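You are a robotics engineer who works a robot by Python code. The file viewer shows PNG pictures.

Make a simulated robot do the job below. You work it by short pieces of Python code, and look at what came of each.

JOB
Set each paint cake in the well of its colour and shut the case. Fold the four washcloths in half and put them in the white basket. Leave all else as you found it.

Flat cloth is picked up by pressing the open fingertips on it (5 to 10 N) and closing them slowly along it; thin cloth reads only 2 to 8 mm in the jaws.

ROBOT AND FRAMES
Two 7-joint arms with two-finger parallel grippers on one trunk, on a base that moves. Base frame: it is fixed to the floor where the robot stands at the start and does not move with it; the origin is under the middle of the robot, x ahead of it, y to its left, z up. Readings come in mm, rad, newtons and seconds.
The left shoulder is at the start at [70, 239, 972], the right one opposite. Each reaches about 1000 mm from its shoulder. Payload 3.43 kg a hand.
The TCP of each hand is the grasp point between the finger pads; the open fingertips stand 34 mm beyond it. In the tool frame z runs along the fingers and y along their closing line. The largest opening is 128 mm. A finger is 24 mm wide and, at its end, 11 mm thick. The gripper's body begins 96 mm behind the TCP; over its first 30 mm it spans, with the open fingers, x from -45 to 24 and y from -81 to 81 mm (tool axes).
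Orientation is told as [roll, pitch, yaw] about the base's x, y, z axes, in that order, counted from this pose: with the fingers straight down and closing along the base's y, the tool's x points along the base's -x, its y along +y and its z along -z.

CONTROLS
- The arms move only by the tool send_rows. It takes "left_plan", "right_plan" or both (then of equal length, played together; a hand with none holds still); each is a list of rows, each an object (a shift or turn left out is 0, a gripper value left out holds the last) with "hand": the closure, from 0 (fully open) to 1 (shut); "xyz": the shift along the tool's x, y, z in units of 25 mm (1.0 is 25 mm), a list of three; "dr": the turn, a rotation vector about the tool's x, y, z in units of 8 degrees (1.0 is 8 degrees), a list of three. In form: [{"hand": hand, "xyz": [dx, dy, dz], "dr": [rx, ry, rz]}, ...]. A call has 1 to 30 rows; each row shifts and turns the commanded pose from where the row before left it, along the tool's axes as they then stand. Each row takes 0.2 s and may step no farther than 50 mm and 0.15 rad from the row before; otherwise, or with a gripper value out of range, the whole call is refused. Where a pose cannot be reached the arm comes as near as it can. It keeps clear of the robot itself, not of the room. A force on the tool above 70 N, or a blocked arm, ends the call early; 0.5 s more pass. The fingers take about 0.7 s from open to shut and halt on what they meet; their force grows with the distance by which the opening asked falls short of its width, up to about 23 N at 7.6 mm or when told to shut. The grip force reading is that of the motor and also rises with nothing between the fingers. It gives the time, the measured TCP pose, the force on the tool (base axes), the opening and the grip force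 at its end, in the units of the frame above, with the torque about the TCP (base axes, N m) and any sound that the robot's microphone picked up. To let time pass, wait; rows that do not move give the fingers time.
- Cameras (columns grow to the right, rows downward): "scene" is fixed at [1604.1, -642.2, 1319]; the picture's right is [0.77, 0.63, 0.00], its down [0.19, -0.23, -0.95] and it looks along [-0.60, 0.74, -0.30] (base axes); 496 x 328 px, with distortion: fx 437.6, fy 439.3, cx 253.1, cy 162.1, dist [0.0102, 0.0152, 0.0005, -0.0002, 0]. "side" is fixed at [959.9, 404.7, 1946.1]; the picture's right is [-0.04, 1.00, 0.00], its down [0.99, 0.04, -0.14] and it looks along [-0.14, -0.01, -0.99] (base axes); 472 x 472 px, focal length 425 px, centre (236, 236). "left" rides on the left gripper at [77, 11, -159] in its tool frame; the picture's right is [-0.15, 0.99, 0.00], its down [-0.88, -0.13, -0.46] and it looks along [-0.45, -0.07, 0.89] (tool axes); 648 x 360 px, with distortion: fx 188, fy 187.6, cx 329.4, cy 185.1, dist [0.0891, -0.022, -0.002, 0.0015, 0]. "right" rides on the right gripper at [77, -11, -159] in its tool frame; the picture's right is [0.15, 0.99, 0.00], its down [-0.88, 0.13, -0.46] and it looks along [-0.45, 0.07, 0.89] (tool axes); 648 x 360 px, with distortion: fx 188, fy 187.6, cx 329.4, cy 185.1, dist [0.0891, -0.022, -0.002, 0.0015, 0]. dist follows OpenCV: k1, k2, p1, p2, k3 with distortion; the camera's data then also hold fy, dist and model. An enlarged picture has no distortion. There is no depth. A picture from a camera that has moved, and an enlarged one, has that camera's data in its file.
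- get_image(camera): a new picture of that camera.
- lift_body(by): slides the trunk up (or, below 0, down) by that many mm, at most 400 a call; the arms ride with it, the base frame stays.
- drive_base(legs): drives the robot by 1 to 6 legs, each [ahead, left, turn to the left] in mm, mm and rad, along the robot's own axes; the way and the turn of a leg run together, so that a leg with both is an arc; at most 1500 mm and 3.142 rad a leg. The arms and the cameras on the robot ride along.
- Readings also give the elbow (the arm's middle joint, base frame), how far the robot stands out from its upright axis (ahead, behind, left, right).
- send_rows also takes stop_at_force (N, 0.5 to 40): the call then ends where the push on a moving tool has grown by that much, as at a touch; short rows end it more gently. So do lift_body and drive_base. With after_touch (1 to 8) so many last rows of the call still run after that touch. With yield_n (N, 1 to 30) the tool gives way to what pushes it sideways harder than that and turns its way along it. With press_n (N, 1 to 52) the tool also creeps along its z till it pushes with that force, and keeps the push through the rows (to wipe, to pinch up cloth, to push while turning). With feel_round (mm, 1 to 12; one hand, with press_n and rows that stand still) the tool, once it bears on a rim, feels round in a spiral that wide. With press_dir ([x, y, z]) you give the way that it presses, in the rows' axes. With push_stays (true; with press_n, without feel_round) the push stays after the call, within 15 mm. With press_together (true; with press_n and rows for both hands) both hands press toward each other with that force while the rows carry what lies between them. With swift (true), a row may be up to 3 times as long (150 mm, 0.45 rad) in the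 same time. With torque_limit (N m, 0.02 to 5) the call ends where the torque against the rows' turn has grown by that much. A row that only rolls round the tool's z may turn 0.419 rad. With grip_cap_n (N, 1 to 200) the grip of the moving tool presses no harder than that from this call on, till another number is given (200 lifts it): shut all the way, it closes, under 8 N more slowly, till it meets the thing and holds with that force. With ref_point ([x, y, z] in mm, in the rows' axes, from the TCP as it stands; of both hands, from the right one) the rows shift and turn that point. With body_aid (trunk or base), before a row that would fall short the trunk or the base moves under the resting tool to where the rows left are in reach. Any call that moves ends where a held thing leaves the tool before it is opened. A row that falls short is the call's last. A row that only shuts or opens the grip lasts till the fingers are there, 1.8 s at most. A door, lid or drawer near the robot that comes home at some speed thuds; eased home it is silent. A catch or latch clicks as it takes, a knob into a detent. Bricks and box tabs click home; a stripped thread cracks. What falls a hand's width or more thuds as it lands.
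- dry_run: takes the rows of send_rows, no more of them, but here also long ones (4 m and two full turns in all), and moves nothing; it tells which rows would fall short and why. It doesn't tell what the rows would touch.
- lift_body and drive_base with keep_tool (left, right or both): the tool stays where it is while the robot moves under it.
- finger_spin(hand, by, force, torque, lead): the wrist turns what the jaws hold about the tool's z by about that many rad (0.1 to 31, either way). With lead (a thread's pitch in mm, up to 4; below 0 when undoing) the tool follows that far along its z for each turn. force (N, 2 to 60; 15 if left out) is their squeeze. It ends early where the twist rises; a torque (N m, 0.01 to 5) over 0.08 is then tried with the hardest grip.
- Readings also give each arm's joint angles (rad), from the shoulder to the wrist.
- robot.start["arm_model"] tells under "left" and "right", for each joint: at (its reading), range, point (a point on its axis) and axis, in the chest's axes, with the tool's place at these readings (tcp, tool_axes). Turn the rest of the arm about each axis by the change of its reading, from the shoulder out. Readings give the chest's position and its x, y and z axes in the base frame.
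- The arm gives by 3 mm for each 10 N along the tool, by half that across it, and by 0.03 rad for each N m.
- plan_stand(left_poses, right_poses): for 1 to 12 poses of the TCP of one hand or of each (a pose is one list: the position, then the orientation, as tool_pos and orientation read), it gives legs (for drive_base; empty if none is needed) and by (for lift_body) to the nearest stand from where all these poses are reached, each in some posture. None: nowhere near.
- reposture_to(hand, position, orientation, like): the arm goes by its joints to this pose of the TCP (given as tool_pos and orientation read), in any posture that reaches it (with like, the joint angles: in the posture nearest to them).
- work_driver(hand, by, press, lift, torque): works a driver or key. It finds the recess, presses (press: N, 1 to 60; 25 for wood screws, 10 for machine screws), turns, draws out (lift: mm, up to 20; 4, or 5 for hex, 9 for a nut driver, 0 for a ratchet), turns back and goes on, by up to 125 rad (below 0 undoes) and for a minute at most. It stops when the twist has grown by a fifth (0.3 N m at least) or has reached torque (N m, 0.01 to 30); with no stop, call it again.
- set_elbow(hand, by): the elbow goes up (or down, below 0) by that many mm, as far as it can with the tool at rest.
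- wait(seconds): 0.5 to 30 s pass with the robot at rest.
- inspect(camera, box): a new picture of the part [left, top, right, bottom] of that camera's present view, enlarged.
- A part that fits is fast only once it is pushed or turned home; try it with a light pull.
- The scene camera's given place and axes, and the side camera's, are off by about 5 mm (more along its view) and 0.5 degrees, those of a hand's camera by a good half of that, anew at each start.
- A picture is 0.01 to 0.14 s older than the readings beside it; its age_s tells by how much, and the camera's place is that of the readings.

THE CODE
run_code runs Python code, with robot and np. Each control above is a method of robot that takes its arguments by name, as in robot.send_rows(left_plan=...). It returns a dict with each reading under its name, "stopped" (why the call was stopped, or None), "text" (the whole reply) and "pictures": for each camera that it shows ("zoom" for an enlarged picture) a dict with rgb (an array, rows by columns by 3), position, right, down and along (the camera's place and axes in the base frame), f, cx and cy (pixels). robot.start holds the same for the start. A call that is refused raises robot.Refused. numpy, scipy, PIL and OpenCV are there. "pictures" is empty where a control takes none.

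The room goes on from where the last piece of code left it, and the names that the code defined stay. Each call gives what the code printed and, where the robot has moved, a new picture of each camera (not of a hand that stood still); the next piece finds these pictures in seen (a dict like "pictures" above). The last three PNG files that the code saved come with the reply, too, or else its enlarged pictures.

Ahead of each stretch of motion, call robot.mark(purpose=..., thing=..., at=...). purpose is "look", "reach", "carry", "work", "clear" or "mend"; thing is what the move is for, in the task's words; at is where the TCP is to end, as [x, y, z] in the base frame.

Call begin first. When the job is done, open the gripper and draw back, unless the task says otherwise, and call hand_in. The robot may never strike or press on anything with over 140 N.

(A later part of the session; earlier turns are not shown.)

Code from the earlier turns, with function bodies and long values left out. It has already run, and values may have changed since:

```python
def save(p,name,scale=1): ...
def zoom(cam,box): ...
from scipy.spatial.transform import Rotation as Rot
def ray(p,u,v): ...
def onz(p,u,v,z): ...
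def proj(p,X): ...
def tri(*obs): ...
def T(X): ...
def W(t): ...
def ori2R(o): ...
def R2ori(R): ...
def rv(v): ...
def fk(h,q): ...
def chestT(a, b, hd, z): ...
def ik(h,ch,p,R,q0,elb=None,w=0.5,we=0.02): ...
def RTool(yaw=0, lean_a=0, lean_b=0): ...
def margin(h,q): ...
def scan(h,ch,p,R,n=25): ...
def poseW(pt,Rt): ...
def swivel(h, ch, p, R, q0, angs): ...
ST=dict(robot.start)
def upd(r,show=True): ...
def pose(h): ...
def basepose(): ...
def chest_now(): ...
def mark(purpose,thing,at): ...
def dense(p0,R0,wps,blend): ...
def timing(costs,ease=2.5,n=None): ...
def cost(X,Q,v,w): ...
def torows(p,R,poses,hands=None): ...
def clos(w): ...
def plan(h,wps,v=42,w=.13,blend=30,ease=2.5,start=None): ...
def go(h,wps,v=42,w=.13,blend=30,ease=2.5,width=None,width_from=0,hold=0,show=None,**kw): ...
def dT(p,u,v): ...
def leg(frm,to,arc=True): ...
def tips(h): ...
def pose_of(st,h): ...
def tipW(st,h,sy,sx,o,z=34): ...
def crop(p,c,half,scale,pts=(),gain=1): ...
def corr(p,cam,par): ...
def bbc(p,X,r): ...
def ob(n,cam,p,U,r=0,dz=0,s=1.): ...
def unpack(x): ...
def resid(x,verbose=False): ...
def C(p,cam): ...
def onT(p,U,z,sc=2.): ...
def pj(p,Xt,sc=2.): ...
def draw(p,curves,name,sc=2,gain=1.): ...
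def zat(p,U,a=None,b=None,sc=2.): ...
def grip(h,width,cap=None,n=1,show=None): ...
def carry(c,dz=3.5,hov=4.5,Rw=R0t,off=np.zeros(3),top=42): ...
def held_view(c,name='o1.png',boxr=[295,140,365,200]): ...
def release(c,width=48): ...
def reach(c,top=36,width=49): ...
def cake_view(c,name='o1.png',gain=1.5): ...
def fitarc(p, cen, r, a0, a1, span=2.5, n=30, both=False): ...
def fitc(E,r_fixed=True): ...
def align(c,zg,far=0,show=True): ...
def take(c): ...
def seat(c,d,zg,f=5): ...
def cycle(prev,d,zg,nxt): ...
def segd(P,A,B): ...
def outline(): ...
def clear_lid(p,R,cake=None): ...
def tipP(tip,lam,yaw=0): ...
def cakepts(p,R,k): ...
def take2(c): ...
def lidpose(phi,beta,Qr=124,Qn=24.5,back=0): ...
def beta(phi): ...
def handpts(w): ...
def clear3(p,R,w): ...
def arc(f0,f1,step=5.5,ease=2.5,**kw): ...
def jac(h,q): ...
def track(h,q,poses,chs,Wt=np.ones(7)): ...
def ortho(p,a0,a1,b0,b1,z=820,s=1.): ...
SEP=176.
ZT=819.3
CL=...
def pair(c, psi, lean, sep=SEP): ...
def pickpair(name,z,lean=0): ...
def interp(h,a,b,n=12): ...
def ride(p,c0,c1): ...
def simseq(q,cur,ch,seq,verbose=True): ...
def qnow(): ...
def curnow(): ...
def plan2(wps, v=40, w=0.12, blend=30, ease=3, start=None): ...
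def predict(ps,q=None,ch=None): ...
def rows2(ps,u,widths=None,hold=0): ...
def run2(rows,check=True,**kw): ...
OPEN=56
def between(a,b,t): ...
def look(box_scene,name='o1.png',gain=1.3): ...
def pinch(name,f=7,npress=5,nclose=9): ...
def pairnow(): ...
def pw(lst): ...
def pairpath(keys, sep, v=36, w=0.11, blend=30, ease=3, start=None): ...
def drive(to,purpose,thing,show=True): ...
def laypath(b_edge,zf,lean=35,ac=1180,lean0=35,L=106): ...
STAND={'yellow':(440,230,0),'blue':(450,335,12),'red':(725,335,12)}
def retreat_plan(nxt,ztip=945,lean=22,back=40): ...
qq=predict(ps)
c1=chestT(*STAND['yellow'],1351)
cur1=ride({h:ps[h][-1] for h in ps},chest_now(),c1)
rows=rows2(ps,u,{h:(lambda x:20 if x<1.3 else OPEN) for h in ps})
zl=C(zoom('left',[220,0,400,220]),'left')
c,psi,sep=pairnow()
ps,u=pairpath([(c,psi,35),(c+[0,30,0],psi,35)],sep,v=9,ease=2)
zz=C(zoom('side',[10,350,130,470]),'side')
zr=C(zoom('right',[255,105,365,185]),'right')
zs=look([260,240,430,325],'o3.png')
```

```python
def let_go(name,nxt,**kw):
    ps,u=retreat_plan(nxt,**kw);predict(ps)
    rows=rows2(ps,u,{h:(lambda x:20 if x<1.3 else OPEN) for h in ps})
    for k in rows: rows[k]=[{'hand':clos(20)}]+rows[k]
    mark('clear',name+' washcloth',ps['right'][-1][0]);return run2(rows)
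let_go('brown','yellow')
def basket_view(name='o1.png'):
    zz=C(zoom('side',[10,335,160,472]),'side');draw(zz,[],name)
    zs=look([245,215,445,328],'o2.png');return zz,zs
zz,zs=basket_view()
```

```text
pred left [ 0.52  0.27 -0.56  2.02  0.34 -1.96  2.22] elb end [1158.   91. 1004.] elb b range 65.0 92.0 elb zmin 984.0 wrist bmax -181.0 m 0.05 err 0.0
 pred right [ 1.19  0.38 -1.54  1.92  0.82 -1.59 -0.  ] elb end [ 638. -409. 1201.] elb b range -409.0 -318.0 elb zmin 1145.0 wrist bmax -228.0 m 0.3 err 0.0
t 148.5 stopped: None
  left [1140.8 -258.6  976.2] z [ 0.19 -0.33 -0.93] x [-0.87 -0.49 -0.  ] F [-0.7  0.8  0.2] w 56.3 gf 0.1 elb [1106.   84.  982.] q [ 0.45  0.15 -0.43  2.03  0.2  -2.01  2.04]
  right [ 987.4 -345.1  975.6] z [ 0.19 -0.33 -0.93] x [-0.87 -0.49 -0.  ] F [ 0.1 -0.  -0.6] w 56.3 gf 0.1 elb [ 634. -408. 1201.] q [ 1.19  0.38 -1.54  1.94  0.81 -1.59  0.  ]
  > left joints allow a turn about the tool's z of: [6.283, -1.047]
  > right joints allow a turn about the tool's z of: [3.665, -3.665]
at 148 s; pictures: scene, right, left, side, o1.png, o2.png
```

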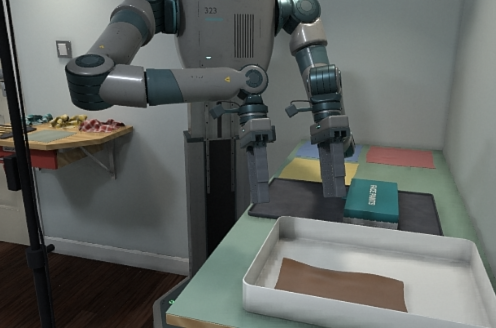

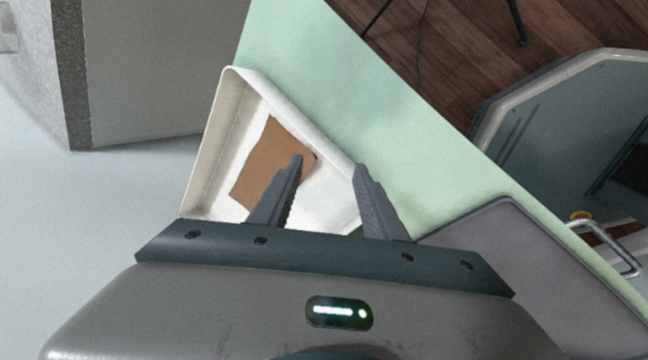

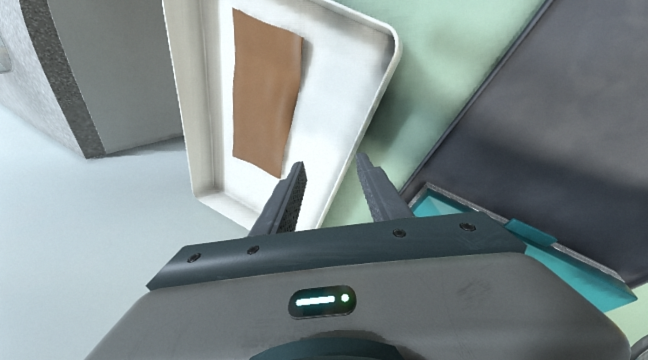

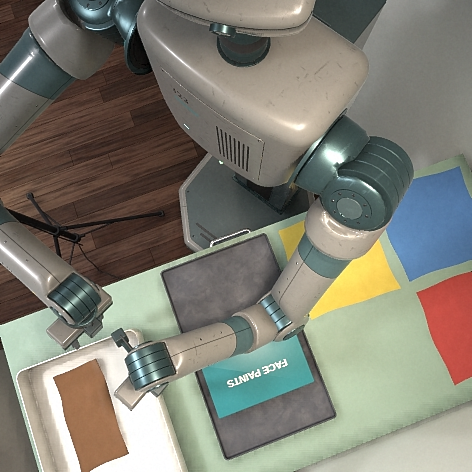

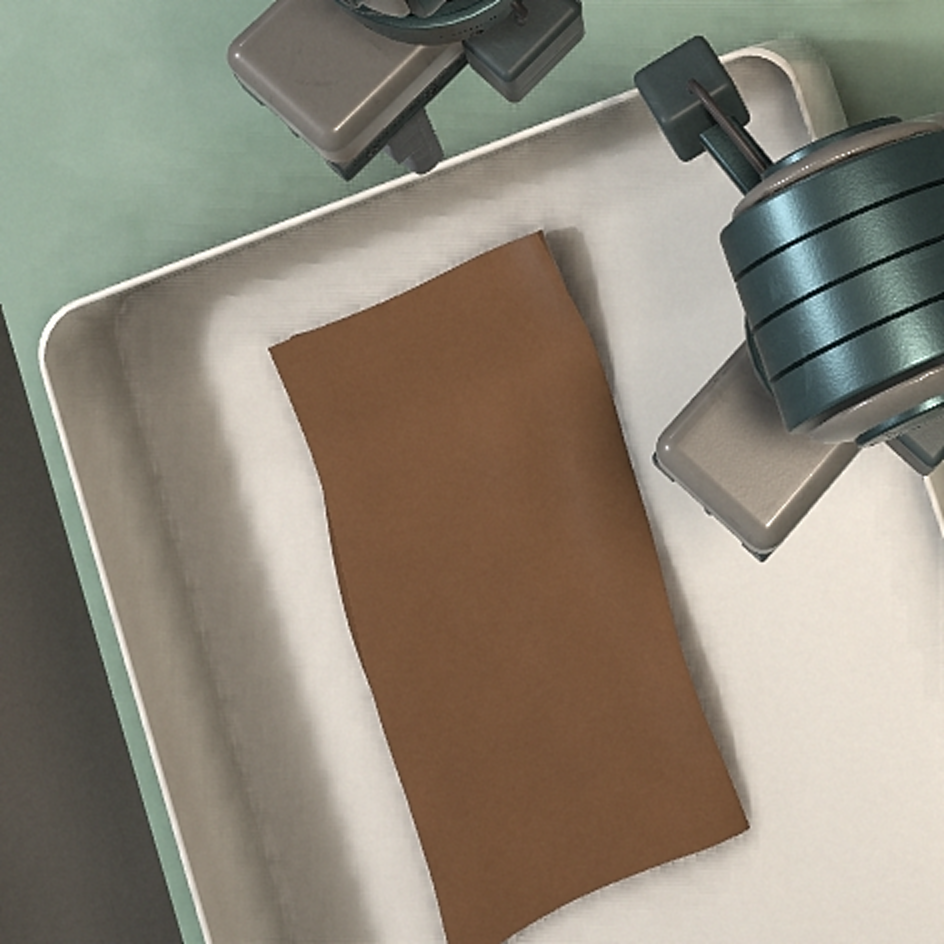

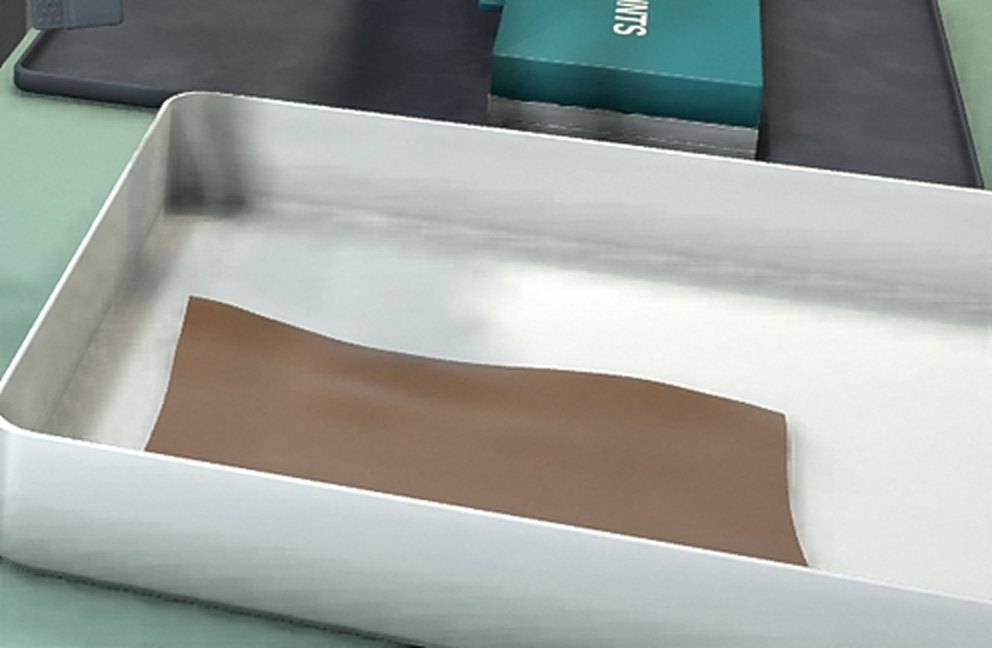

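```python
for U in[(270,348),(541,231),(749,827)]: print(onT(zz,U,828))
drive(STAND['yellow'],'reach','yellow washcloth',show=False)
def approach(name,go_=True):
    c,psi,sep=pairnow();R=pose('right')[1];l0=np.degrees(np.arccos(-R[2,2]))
    l,r=CL[name];d=l-r;ps1=np.degrees(np.arctan2(-d[0],d[1]));m=(l+r)/2
    keys=[(c,psi,l0),(np.array([m[0],m[1],ZT+45]),ps1,5),(np.array([m[0],m[1],ZT+4.5]),ps1,0)]
    ps,u=pairpath(keys,np.linalg.norm(d),v=26,blend=20);predict(ps)
    if go_:
        mark('reach',name+' washcloth',ps['right'][-1][0]);return run2(rows2(ps,u,hold=1))
approach('yellow')
def handview(name):
    l,r=CL[name];line=np.linspace([*l,820],[*r,820],20)
    line=np.vstack([line+[dx,0,0] for dx in(-125,0,125)])
    a=draw(C(seen_now('right'),'right'),[line],None,sc=1);b=draw(seen_now('left'),[line],None,sc=1);save(np.hstack([a,b]),'o1.png')
def seen_now(cam): return robot.get_image(camera=cam)['pictures'][cam]
handview('yellow')
```

```text
[1062.04 -509.62  828.  ]
[1056.83 -392.82  828.  ]
[1302.74 -385.72  828.  ]
[440.3 227.6  -0. ] [640.0, 300.0, 360.0, 430.0]
 pred left [ 0.55  0.17 -0.52  1.54  0.43 -1.93  2.07] elb end [ 755.  527. 1004.] elb b range 527.0 546.0 elb zmin 993.0 wrist bmax 375.0 m 0.02 err 0.0
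 pred right [ 1.08  0.29 -1.52  1.46  1.11 -1.43 -0.34] elb end [ 883. -102. 1156.] elb b range -136.0 -102.0 elb zmin 1156.0 wrist bmax 199.0 m 0.43 err 0.0
t 153.4 stopped: None
  left [1041.1  370.1  857.5] z [-0. -0. -1.] x [-0.04 -1.    0.  ] F [-0.  -0.6  0.4] w 56.3 gf 0.0 elb [744. 505. 994.] q [ 0.51  0.12 -0.44  1.56  0.33 -1.97  2.  ]
  right [1033.9  194.5  857.5] z [-0.  0. -1.] x [-0.04 -1.   -0.  ] F [ 0.1 -0.5 -0.1] w 56.3 gf 0.0 elb [ 881. -104. 1155.] q [ 1.08  0.3  -1.51  1.48  1.1  -1.44 -0.33]
  > left joints allow a turn about the tool's z of: [5.585, -1.396]
  > right joints allow a turn about the tool's z of: [4.189, -2.793]
at 153 s; pictures: scene, right, left, side, o1.png
```

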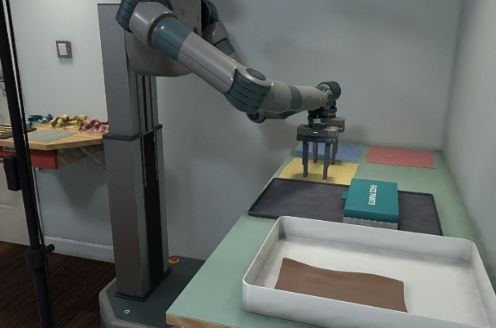

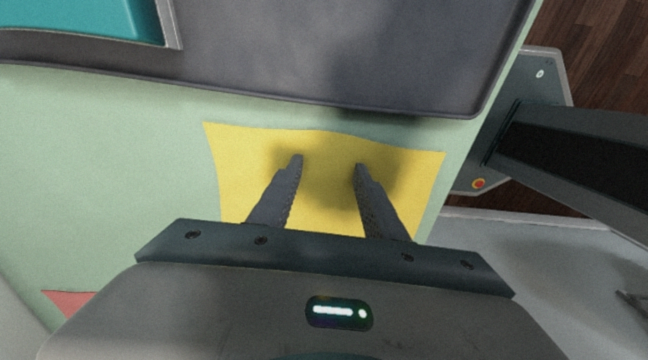

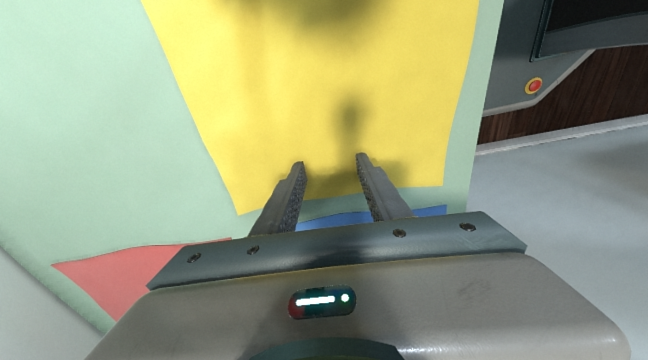

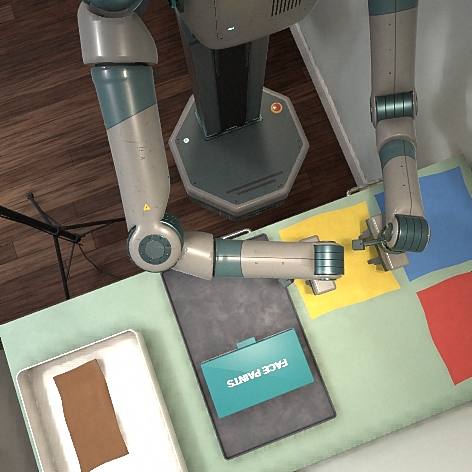

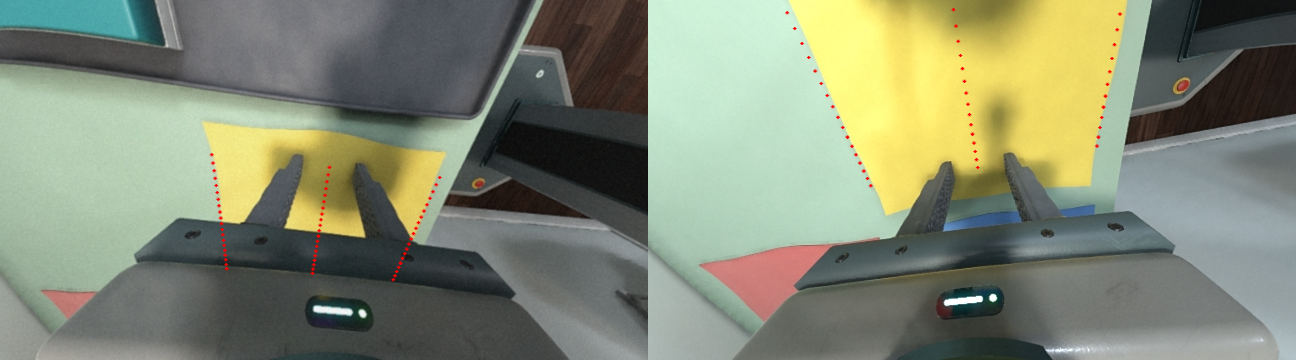

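```python
def pinch(name,f=7):
    mark('work',name+' washcloth',pose('right')[0]-[0,0,3])
    rows=[{'hand':clos(OPEN)}]*2+[{'hand':clos(w)} for w in(49,42,35,28,21,14)]+[{'hand':1.0}]*2
    upd(robot.send_rows(left_plan=rows,right_plan=rows,press_n=f))
    return all(1.2<ST[h+'_gripper_width']<6 and ST[h+'_gripper_force']>15 for h in('left','right'))
def lift(name,ahead=600,left=60,psi_rel=-15):
    c,psi,sep=pairnow();a,b,hd=basepose()
    t=np.array([a,b,0])+rv([0,0,np.radians(hd)])@np.array([ahead,left,0])+[0,0,1004]
    keys=[(c,psi,0),(c+[0,0,95],psi,16),(t,hd+psi_rel,32)]
    ps,u=pairpath(keys,sep-.5,v=26);predict(ps)
    mark('work',name+' washcloth',ps['right'][-1][0]);return run2(rows2(ps,u))
if pinch('yellow'):
    lift('yellow',ahead=600,left=70)
    zs=look([270,90,400,215])
```

```text
t 161.8 stopped: None
  left [1041.4  369.7  855.6] z [ 0.  0. -1.] x [-0.04 -1.   -0.  ] F [-0.8 -0.3  6.8] w 3.5 gf 2.6 elb [744. 505. 994.] q [ 0.51  0.11 -0.44  1.55  0.32 -1.96  2.  ]
  right [1034.5  194.7  854.9] z [ 0. -0. -1.] x [-0.04 -1.    0.  ] F [-0.8 -0.7  6.6] w 4.3 gf 3.8 elb [ 881. -102. 1153.] q [ 1.07  0.3  -1.51  1.46  1.1  -1.44 -0.34]
  > left joints allow a turn about the tool's z of: [5.585, -1.396]
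  > right joints allow a turn about the tool's z of: [4.189, -2.793]
at 162 s; pictures: scene, right, left, side
```

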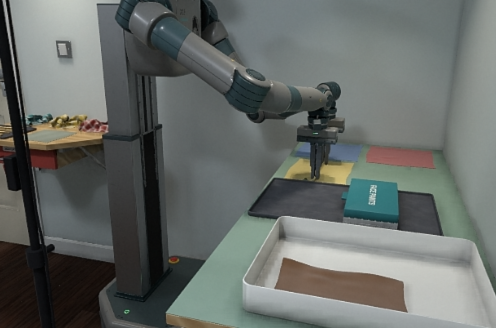

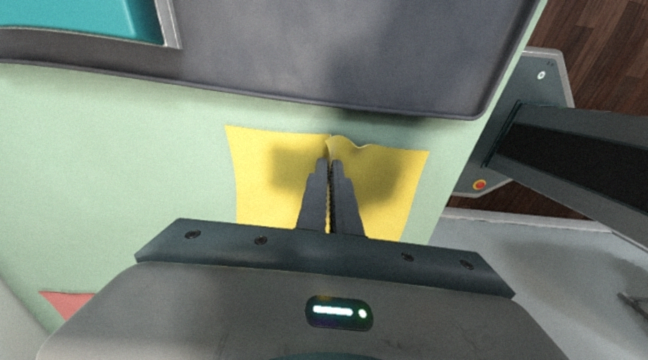

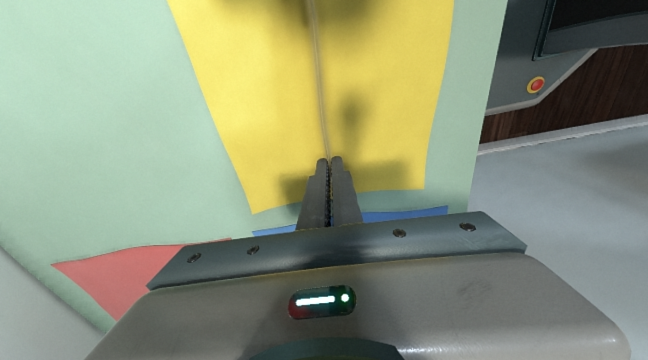

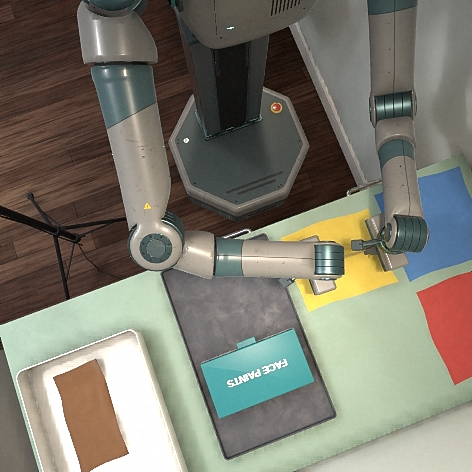

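```python
def gripped(): return all(1.2<ST[h+'_gripper_width']<6 and ST[h+'_gripper_force']>15 for h in('left','right'))
mark('mend','yellow washcloth',pose('right')[0])
rows=[{'hand':clos(13)},{'hand':1.0},{'hand':1.0}]
upd(robot.send_rows(left_plan=rows,right_plan=rows))
if gripped():
    lift('yellow',ahead=600,left=70)
    zs=look([270,90,400,215])
```

```text
t 168.7 stopped: None
  left [1041.8  369.6  856.1] z [-0.  0. -1.] x [-0.04 -1.   -0.  ] F [-0.   0.2  0.1] w 2.3 gf 22.6 elb [745. 504. 994.] q [ 0.51  0.11 -0.44  1.55  0.32 -1.96  2.  ]
  right [1034.7  195.   855.4] z [-0. -0. -1.] x [-0.04 -1.    0.  ] F [-0.1  0.1 -0.5] w 2.3 gf 22.9 elb [ 881. -102. 1153.] q [ 1.07  0.3  -1.51  1.47  1.1  -1.44 -0.34]
  > left joints allow a turn about the tool's z of: [5.585, -1.396]
  > right joints allow a turn about the tool's z of: [4.189, -2.793]
 pred left [ 0.55  0.39 -0.53  2.14  0.48 -1.83  2.07] elb end [ 747.  617. 1025.] elb b range 505.0 617.0 elb zmin 993.0 wrist bmax 419.0 m 0.05 err 0.0
 pred right [ 1.23  0.25 -1.54  2.03  0.72 -1.89  0.34] elb end [ 913.  -85. 1210.] elb b range -130.0 -85.0 elb zmin 1154.0 wrist bmax 250.0 m 0.12 err 0.0
t 171.4 stopped: None
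  left [1045.2  387.9 1029.3] z [ 0.51 -0.15 -0.85] x [-0.27 -0.96  0.01] F [-1.1 -2.7 -0.4] w 2.3 gf 23.5 elb [727. 568. 995.] q [ 0.48  0.26 -0.38  2.15  0.37 -1.9   1.88]
  right [ 999.1  216.7 1028.6] z [ 0.51 -0.13 -0.85] x [-0.26 -0.97 -0.01] F [ 0.8  1.3 -1. ] w 2.3 gf 22.9 elb [ 914.  -88. 1224.] q [ 1.26  0.26 -1.59  2.05  0.74 -1.86  0.39]
  > left joints allow a turn about the tool's z of: [6.283, -1.396]
  > right joints allow a turn about the tool's z of: [2.793, -4.014]
at 172 s; pictures: scene, right, left, side, o1.png
```

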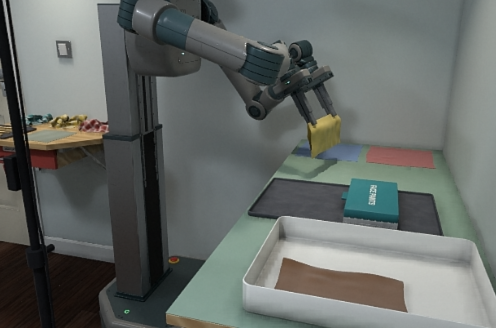

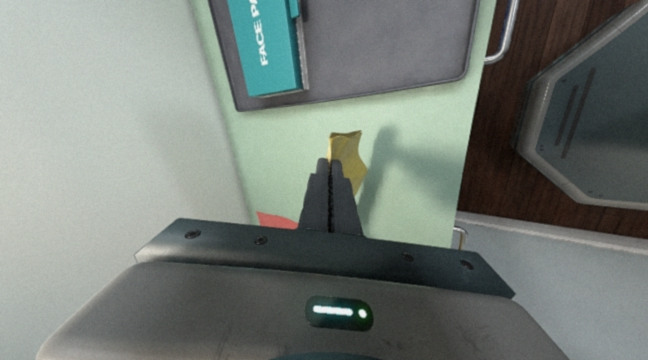

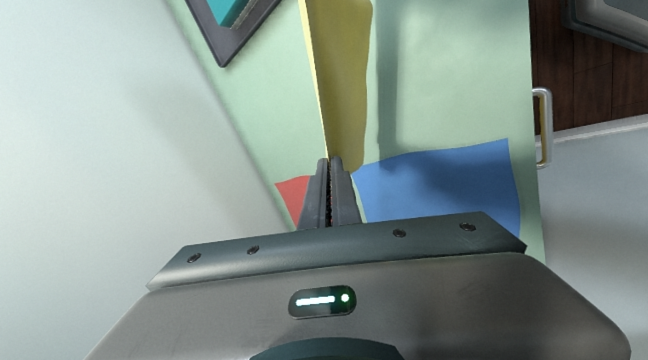

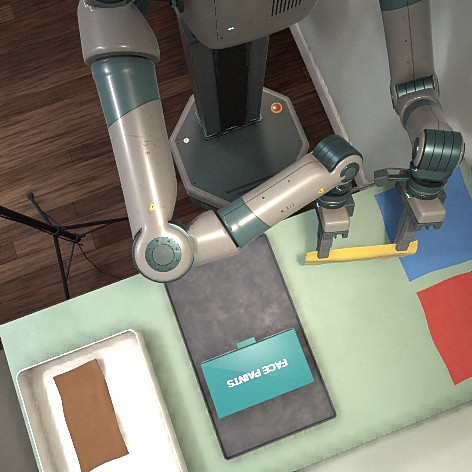

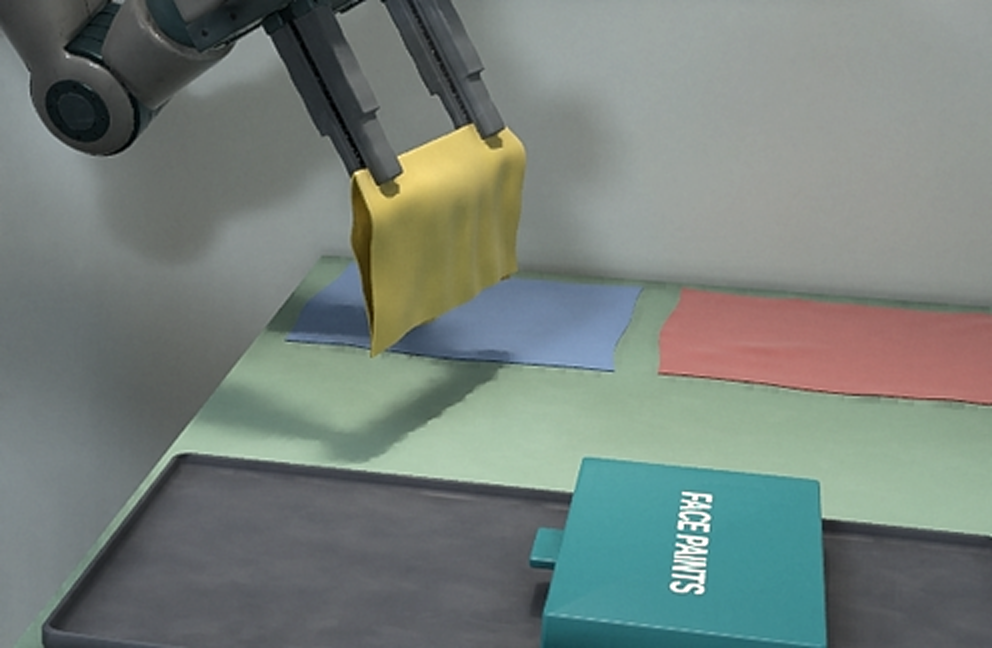

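```python
def laypath(b_tip,zf,lean=35,ac=1180,lean0=35,L=106,drag=24):
    c,psi,sep=pairnow();R=pose('right')[1];l0=np.degrees(np.arccos(-R[2,2]));b0=b_tip-L-drag
    keys=[(c,psi,l0),(np.array([ac,b0+65,1003.]),-90,lean0),(np.array([ac,b0-4,zf+L+24]),-90,lean0),(np.array([ac,b_tip-22,zf+24]),-90,lean),(np.array([ac,b_tip,zf+15]),-90,lean)]
    U,X,Q=dense(keys[0][0],np.eye(3),[(k[0],np.eye(3)) for k in keys[1:]],[50,14,12])
    ps_=np.interp(U,range(5),[k[1] for k in keys]);ln=np.interp(U,range(5),[k[2] for k in keys])
    PP=[pair(x,a,b,sep-.9) for x,a,b in zip(X,ps_,ln)]
    cs_=np.max([cost(np.array([p[h][0] for p in PP]),Rot.from_matrix([p[h][1] for p in PP]),1,.11/34) for h in('left','right')],0)
    cs_=cs_/np.interp(U[1:],[0,1,1.8,4],[34,34,16,16]);idx=timing(cs_,3);idx[-1]=len(cs_)
    return {h:[PP[i][h] for i in idx] for h in('left','right')},U[idx],X[idx]
def lay(name,b_tip,zf,**kw):
    ps,u,X=laypath(b_tip,zf,**kw);predict(ps)
    mark('carry',name+' washcloth',ps['right'][-1][0]);r=run2(rows2(ps,u,hold=1));print(pairnow());return r
def lay_view():
    zz=C(zoom('side',[10,335,160,472]),'side');draw(zz,[],'o1.png')
    zr=C(zoom('right',[245,100,365,185]),'right');draw(zr,[],'o2.png',gain=1.2)
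    zs=look([260,235,430,325],'o3.png');return zz,zr,zs
drive((710,170,-58),'carry','yellow washcloth',show=False)
if gripped():
    lay('yellow',-382,829);zz,zr,zs=lay_view()
```

```text
[708.5 169.1 -58.4] [640.0, 300.0, 410.0, 380.0]
 pred left [ 0.54  0.29 -0.37  1.4   0.6  -1.22  1.31] elb end [1170.   93. 1013.] elb b range -39.0 100.0 elb zmin 996.0 wrist bmax -145.0 m 0.12 err 0.0
 pred right [ 1.09 -0.02 -1.68  1.28  0.56 -1.6   0.42] elb end [ 777. -315. 1150.] elb b range -399.0 -315.0 elb zmin 1150.0 wrist bmax -194.0 m 0.16 err 0.0
t 180.5 stopped: None
  left [1267.3 -361.7  872.1] z [ 0.   -0.57 -0.82] x [-1. -0. -0.] F [-2.2 -0.5  0.9] w 2.3 gf 23.3 elb [1168.   97. 1011.] q [ 0.53  0.29 -0.36  1.42  0.58 -1.23  1.32]
  right [1092.4 -361.6  872.1] z [ 0.01 -0.57 -0.82] x [-1. -0. -0.] F [ 0.1 -0.5 -1.3] w 2.3 gf 22.8 elb [ 775. -316. 1155.] q [ 1.1  -0.01 -1.69  1.31  0.56 -1.6   0.44]
  > left joints allow a turn about the tool's z of: [6.109, -2.269]
  > right joints allow a turn about the tool's z of: [3.142, -3.84]
(array([1180.01, -381.15,  844.27]), np.float64(-90.04380055940068), np.float64(174.9293952790576))
at 181 s; pictures: scene, right, left, side, o1.png, o2.png, o3.png
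```

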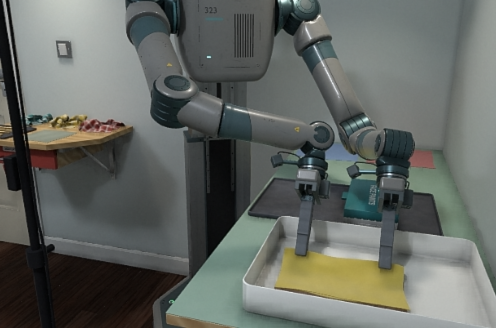

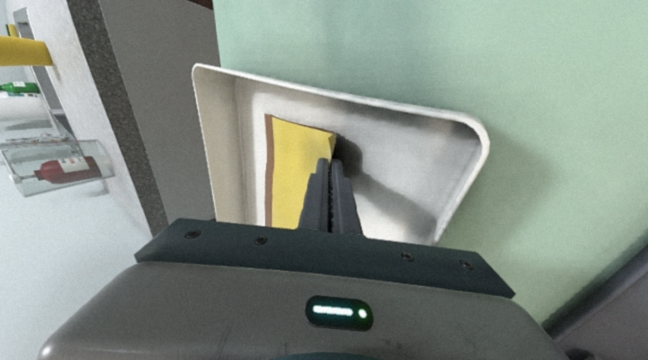

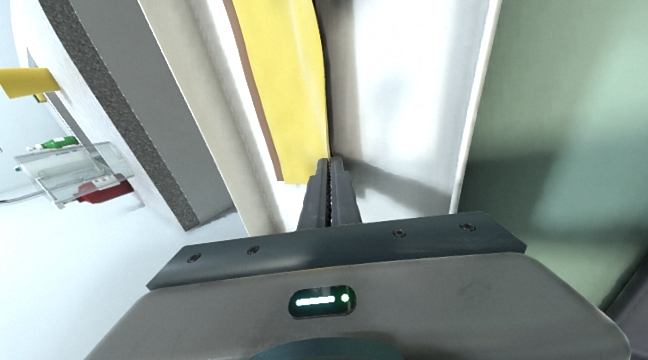

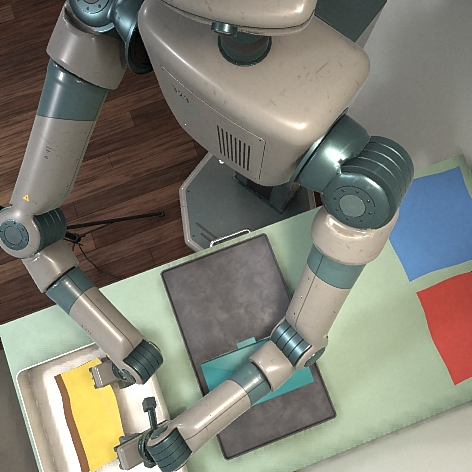

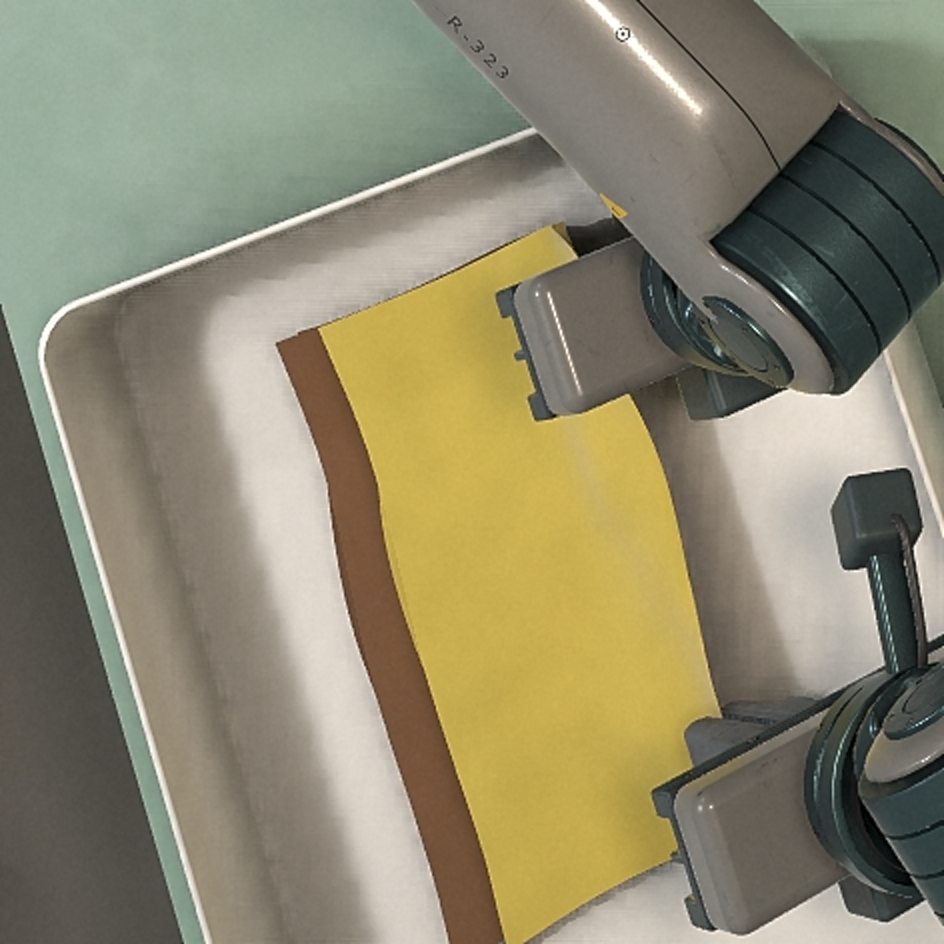

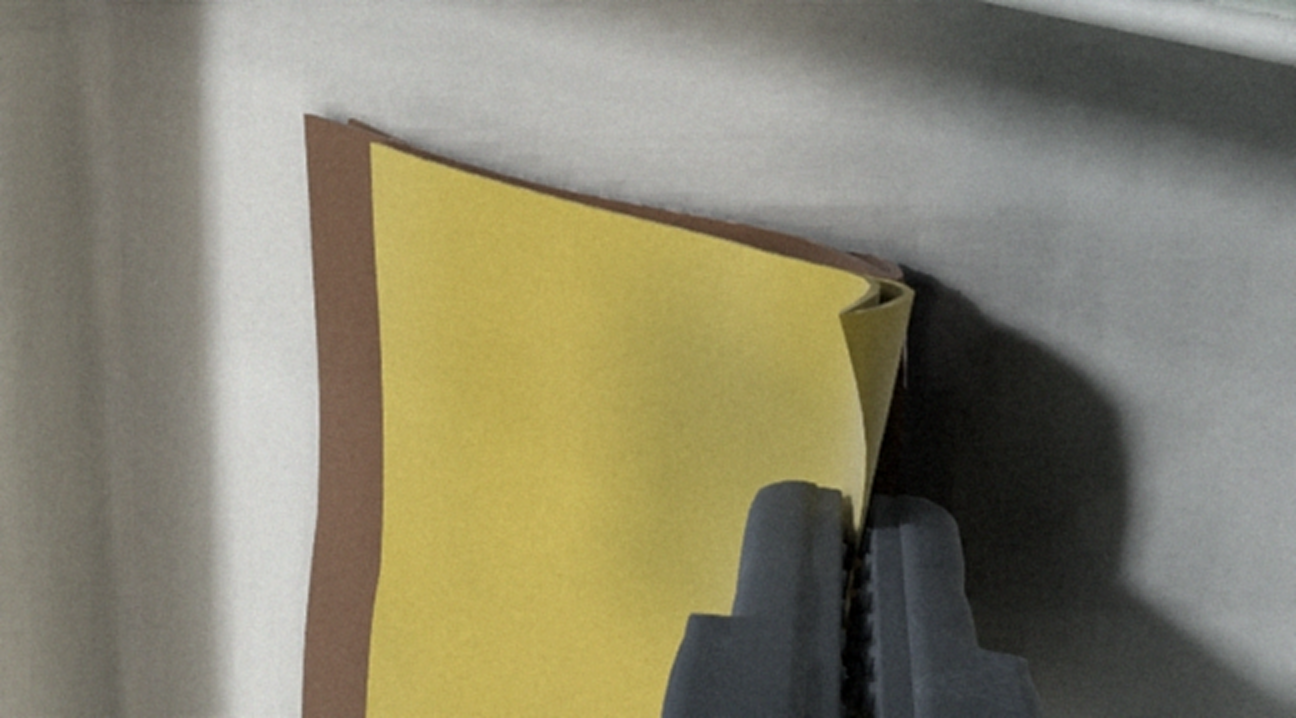

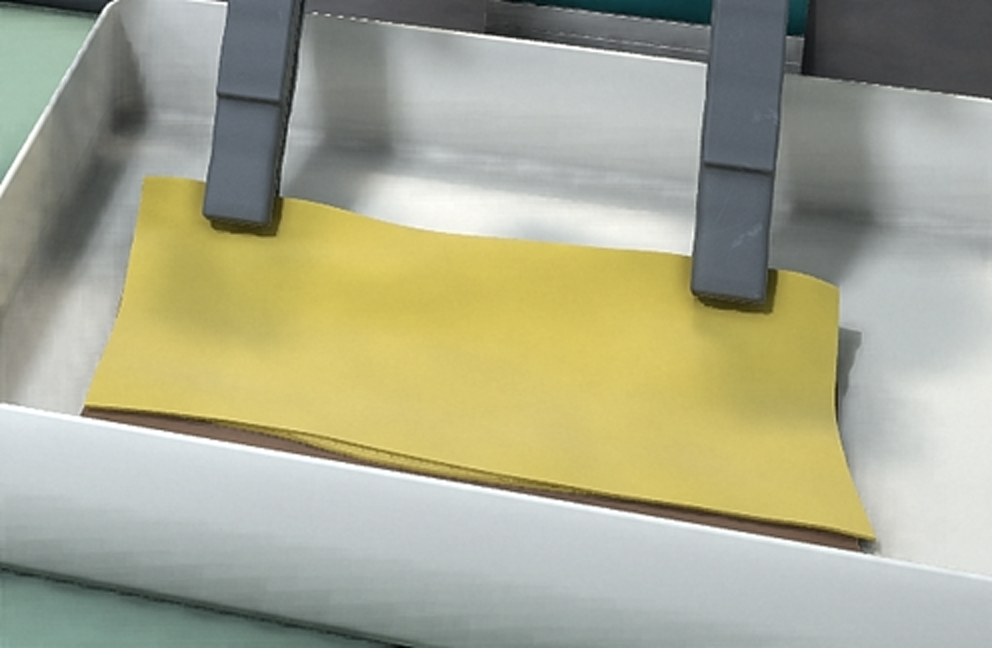

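```python
STAND['blue']=(490,235,25);STAND['red']=(730,235,25)
def retreat_plan(nxt,ztip=945,lean=24,back=40,short=(0,-70)):
    c,psi,sep=pairnow();R=pose('right')[1];l0=np.degrees(np.arccos(-R[2,2]))
    c0=chest_now();c1=chestT(*STAND[nxt],c0[0][2]);l,r=CL[nxt];m=(l+r)/2+short
    tgt=c0[0]+c0[1]@(c1[1].T@(np.array([m[0],m[1],ztip])-c1[0]));tgt[2]=ztip
    ps1=-2.3-STAND[nxt][2]+basepose()[2]
    k1=c-back*R[:,2];k2=np.array([c[0]-8,min(k1[1]+15,-315),ztip-20])
    keys=[(c,psi,l0),(k1,psi,l0),(k2,psi+1,(l0+lean)/2),(tgt,ps1,lean)]
    return pairpath(keys,SEP,v=30,blend=[15,30])
ps,u=retreat_plan('blue');qq=predict(ps)
print(np.array([p+34*R[:,2] for p,R in ps['right']]).round().T)
c1=chestT(*STAND['blue'],1351);cur1=ride({h:ps[h][-1] for h in ps},chest_now(),c1);print(cur1['left'][0],cur1['right'][0])
a,b,hd=STAND['blue'];t=np.array([a,b,0])+rv([0,0,np.radians(hd)])@np.array([600,40,0])+[0,0,1004];print(t)
simseq(qq,cur1,c1,[('hov',pickpair('blue',ZT+45,5)),('pick',pickpair('blue',ZT)),('up',pickpair('blue',ZT+95,16)),('lift',pair(t,hd-27,32)),('base',(710,170,-58,1351)),('over',pair([1180,-495,965],-90,35)),('laid',pair([1180,-362,848],-90,35))])
```

```text
pred left [ 0.56  0.18 -0.5   1.85  0.43 -1.81  1.74] elb end [1135.   56. 1009.] elb b range 56.0 110.0 elb zmin 1009.0 wrist bmax -204.0 m 0.19 err 0.0
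 pred right [ 1.16  0.37 -1.54  1.98  0.8  -1.81  0.46] elb end [ 639. -402. 1189.] elb b range -402.0 -317.0 elb zmin 1155.0 wrist bmax -205.0 m 0.19 err 0.0
[[1092. 1092. 1091. 1086. 1068. 1040. 1013.  986.  963.  949.  944.]
 [-378. -369. -357. -350. -346. -346. -347. -349. -349. -350. -350.]
 [ 849.  861.  882.  908.  926.  931.  935.  939.  942.  944.  945.]]
[1027.33  580.38  977.45] [1019.27  404.56  976.93]
[1016.88  524.82 1004.  ]
  hov left [ 0.7   0.18 -0.53  1.39  0.49 -1.83  1.6 ] elb [ 691.  659. 1045.] m 0.17 err 0.0
  hov right [ 1.08  0.25 -1.45  1.53  1.02 -1.56  0.17] elb [1024.  138. 1157.] m 0.22 err 0.0
  pick left [ 0.72  0.14 -0.57  1.21  0.47 -1.78  1.57] elb [ 705.  647. 1049.] m 0.18 err 0.0
  pick right [ 1.03  0.23 -1.45  1.4   1.06 -1.47  0.06] elb [1013.  140. 1138.] m 0.46 err 0.0
  up left [ 0.63  0.24 -0.47  1.64  0.51 -1.81  1.64] elb [ 660.  672. 1031.] m 0.19 err 0.0
  up right [ 1.15  0.24 -1.5   1.7   0.9  -1.69  0.33] elb [1033.  147. 1180.] m 0.32 err 0.0
  lift left [ 0.54  0.26 -0.41  2.03  0.49 -1.82  1.74] elb [ 628.  669. 1010.] m 0.18 err 0.0
  lift right [ 1.27  0.24 -1.59  2.02  0.82 -1.95  0.58] elb [1049.  155. 1228.] m 0.06 err 0.0
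base (710, 170, -58, 1351) hands [1148. -292. 1033.] [ 973. -307. 1033.]
  over left [ 0.87  0.15 -0.41  1.13  0.58 -1.32  1.33] elb [1175.  -26. 1102.] m 0.22 err 0.0
  over right [ 1.31  0.08 -1.61  1.25  0.74 -1.56  0.22] elb [ 759. -368. 1240.] m 0.09 err 0.0
  laid left [ 0.51  0.32 -0.36  1.45  0.61 -1.24  1.32] elb [1173.  112. 1009.] m 0.57 err 0.0
  laid right [ 1.11 -0.03 -1.72  1.31  0.6  -1.61  0.47] elb [ 783. -313. 1159.] m 0.37 err 0.0
at 181 s; pictures: none, as the robot has not moved
```

```python
def trial(nxt,stand,verbose=False,ahead=600,left=20):
    STAND[nxt]=stand;ps,u=retreat_plan(nxt)
    qq={h:track(h,qnow()[h],ps[h],chest_now())[-1] for h in ps};er=qq['right'][1][3];qq={h:qq[h][0] for h in qq}
    c1=chestT(*stand,1351);cur1=ride({h:ps[h][-1] for h in ps},chest_now(),c1)
    a,b,hd=stand;t=np.array([a,b,0])+rv([0,0,np.radians(hd)])@np.array([ahead,left,0])+[0,0,1004]
    o=simseq(qq,cur1,c1,[('hov',pickpair(nxt,ZT+45,5)),('pick',pickpair(nxt,ZT)),('up',pickpair(nxt,ZT+95,16)),('lift',pair(t,hd-30,32)),('base',(710,170,-58,1351)),('over',pair([1180,-495,965],-90,35)),('laid',pair([1180,-362,848],-90,35))],verbose)
    print(nxt,stand,'margin',round(o[3],2),'err',round(o[4],1),'elbow b max',round(o[5]),'right elbow at retreat',er.round(),'lift to',t.round())
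for s in[(490,185,32),(470,185,30),(480,180,36),(450,190,25)]: trial('blue',s)
trial('blue',(475,185,32),True)
```

```text
blue (490, 185, 32) margin 0.06 err 0.0 elbow b max 634 right elbow at retreat [ 627. -405. 1189.] lift to [ 988.  520. 1004.]
blue (470, 185, 30) margin 0.07 err 0.0 elbow b max 633 right elbow at retreat [ 637. -405. 1194.] lift to [ 980.  502. 1004.]
blue (480, 180, 36) margin 0.06 err 0.0 elbow b max 629 right elbow at retreat [ 593. -412. 1192.] lift to [ 954.  549. 1004.]
blue (450, 190, 25) margin 0.04 err 0.0 elbow b max 640 right elbow at retreat [ 671. -397. 1200.] lift to [ 985.  462. 1004.]
  hov left [ 0.84  0.07 -0.59  1.1   0.5  -1.71  1.47] elb [ 684.  613. 1086.] m 0.27 err 0.0
  hov right [ 1.09  0.29 -1.42  1.46  1.03 -1.54  0.18] elb [1025.  138. 1162.] m 0.23 err 0.0
  pick left [ 0.88  0.02 -0.62  0.86  0.48 -1.62  1.42] elb [ 707.  597. 1100.] m 0.3 err 0.0
  pick right [ 1.04  0.27 -1.41  1.32  1.07 -1.46  0.07] elb [1014.  141. 1142.] m 0.47 err 0.0
  up left [ 0.76  0.15 -0.53  1.39  0.52 -1.71  1.51] elb [ 648.  630. 1063.] m 0.3 err 0.0
  up right [ 1.15  0.28 -1.47  1.62  0.91 -1.67  0.34] elb [1033.  147. 1185.] m 0.34 err 0.0
  lift left [ 0.56  0.23 -0.43  2.    0.5  -1.81  1.72] elb [ 572.  628. 1013.] m 0.2 err 0.0
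  lift right [ 1.31  0.26 -1.63  2.04  0.86 -1.94  0.66] elb [1047.  165. 1240.] m 0.06 err 0.0
base (710, 170, -58, 1351) hands [1132. -307. 1033.] [ 956. -313. 1033.]
  over left [ 0.87  0.15 -0.41  1.13  0.58 -1.32  1.33] elb [1175.  -26. 1102.] m 0.24 err 0.0
  over right [ 1.33  0.08 -1.65  1.25  0.78 -1.54  0.25] elb [ 761. -369. 1248.] m 0.1 err 0.0
  laid left [ 0.51  0.32 -0.36  1.45  0.61 -1.24  1.32] elb [1173.  112. 1009.] m 0.57 err 0.0
  laid right [ 1.14 -0.04 -1.76  1.31  0.64 -1.59  0.5 ] elb [ 787. -315. 1168.] m 0.36 err 0.0
blue (475, 185, 32) margin 0.06 err 0.0 elbow b max 632 right elbow at retreat [ 621. -408. 1193.] lift to [ 973.  520. 1004.]
at 181 s; pictures: none, as the robot has not moved
```

```python
STAND['blue']=(475,185,32)
let_go('yellow','blue',short=(15,-70))
zz,zs=basket_view()
drive(STAND['blue'],'reach','blue washcloth')
approach('blue',False)
```

```text
pred left [ 0.69  0.09 -0.55  1.59  0.46 -1.7   1.62] elb end [1126.   -1. 1041.] elb b range -1.0 110.0 elb zmin 1012.0 wrist bmax -204.0 m 0.31 err 0.0
 pred right [ 1.17  0.42 -1.5   1.89  0.82 -1.78  0.44] elb end [ 617. -410. 1197.] elb b range -410.0 -317.0 elb zmin 1155.0 wrist bmax -205.0 m 0.22 err 0.0
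t 183.8 stopped: None
  left [1105.8 -399.6  976.7] z [-0.03 -0.4  -0.91] x [-1.    0.05  0.01] F [-1.2 -0.   0.2] w 56.3 gf 0.0 elb [1125.    1. 1041.] q [ 0.69  0.1  -0.55  1.6   0.46 -1.71  1.62]
  right [ 930.  -390.8  976.3] z [-0.02 -0.41 -0.91] x [-1.    0.05  0.  ] F [ 0.1  0.4 -0.8] w 56.3 gf 0.0 elb [ 617. -408. 1200.] q [ 1.18  0.42 -1.51  1.9   0.82 -1.79  0.46]
  > left joints allow a turn about the tool's z of: [5.411, -1.571]
  > right joints allow a turn about the tool's z of: [2.793, -3.84]
t 188.0 stopped: None
  left [1049.2  583.7  976. ] z [ 0.4  -0.03 -0.91] x [-0.05 -1.    0.01] F [ 0.  -1.5  0.4] w 56.3 gf 0.1 elb [ 648.  603. 1041.] q [ 0.69  0.09 -0.55  1.6   0.47 -1.71  1.61]
  right [1040.3  407.7  976. ] z [ 0.41 -0.03 -0.91] x [-0.05 -1.    0.  ] F [-0.1  0.3 -0.5] w 56.3 gf 0.0 elb [1057.   95. 1200.] q [ 1.18  0.42 -1.51  1.9   0.82 -1.79  0.45]
  > cut short: leg 1
[477.8 187.4  31.9] [740.0, 300.0, 340.0, 450.0]
 pred left [ 0.86  0.03 -0.62  0.93  0.48 -1.66  1.44] elb end [ 706.  604. 1092.] elb b range 604.0 617.0 elb zmin 1042.0 wrist bmax 650.0 m 0.27 err 0.0
 pred right [ 1.04  0.28 -1.42  1.36  1.07 -1.47  0.09] elb end [1023.  140. 1144.] elb b range 97.0 140.0 elb zmin 1144.0 wrist bmax 474.0 m 0.24 err 0.0
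at 188 s; pictures: scene, right, left, side, o1.png, o2.png
```

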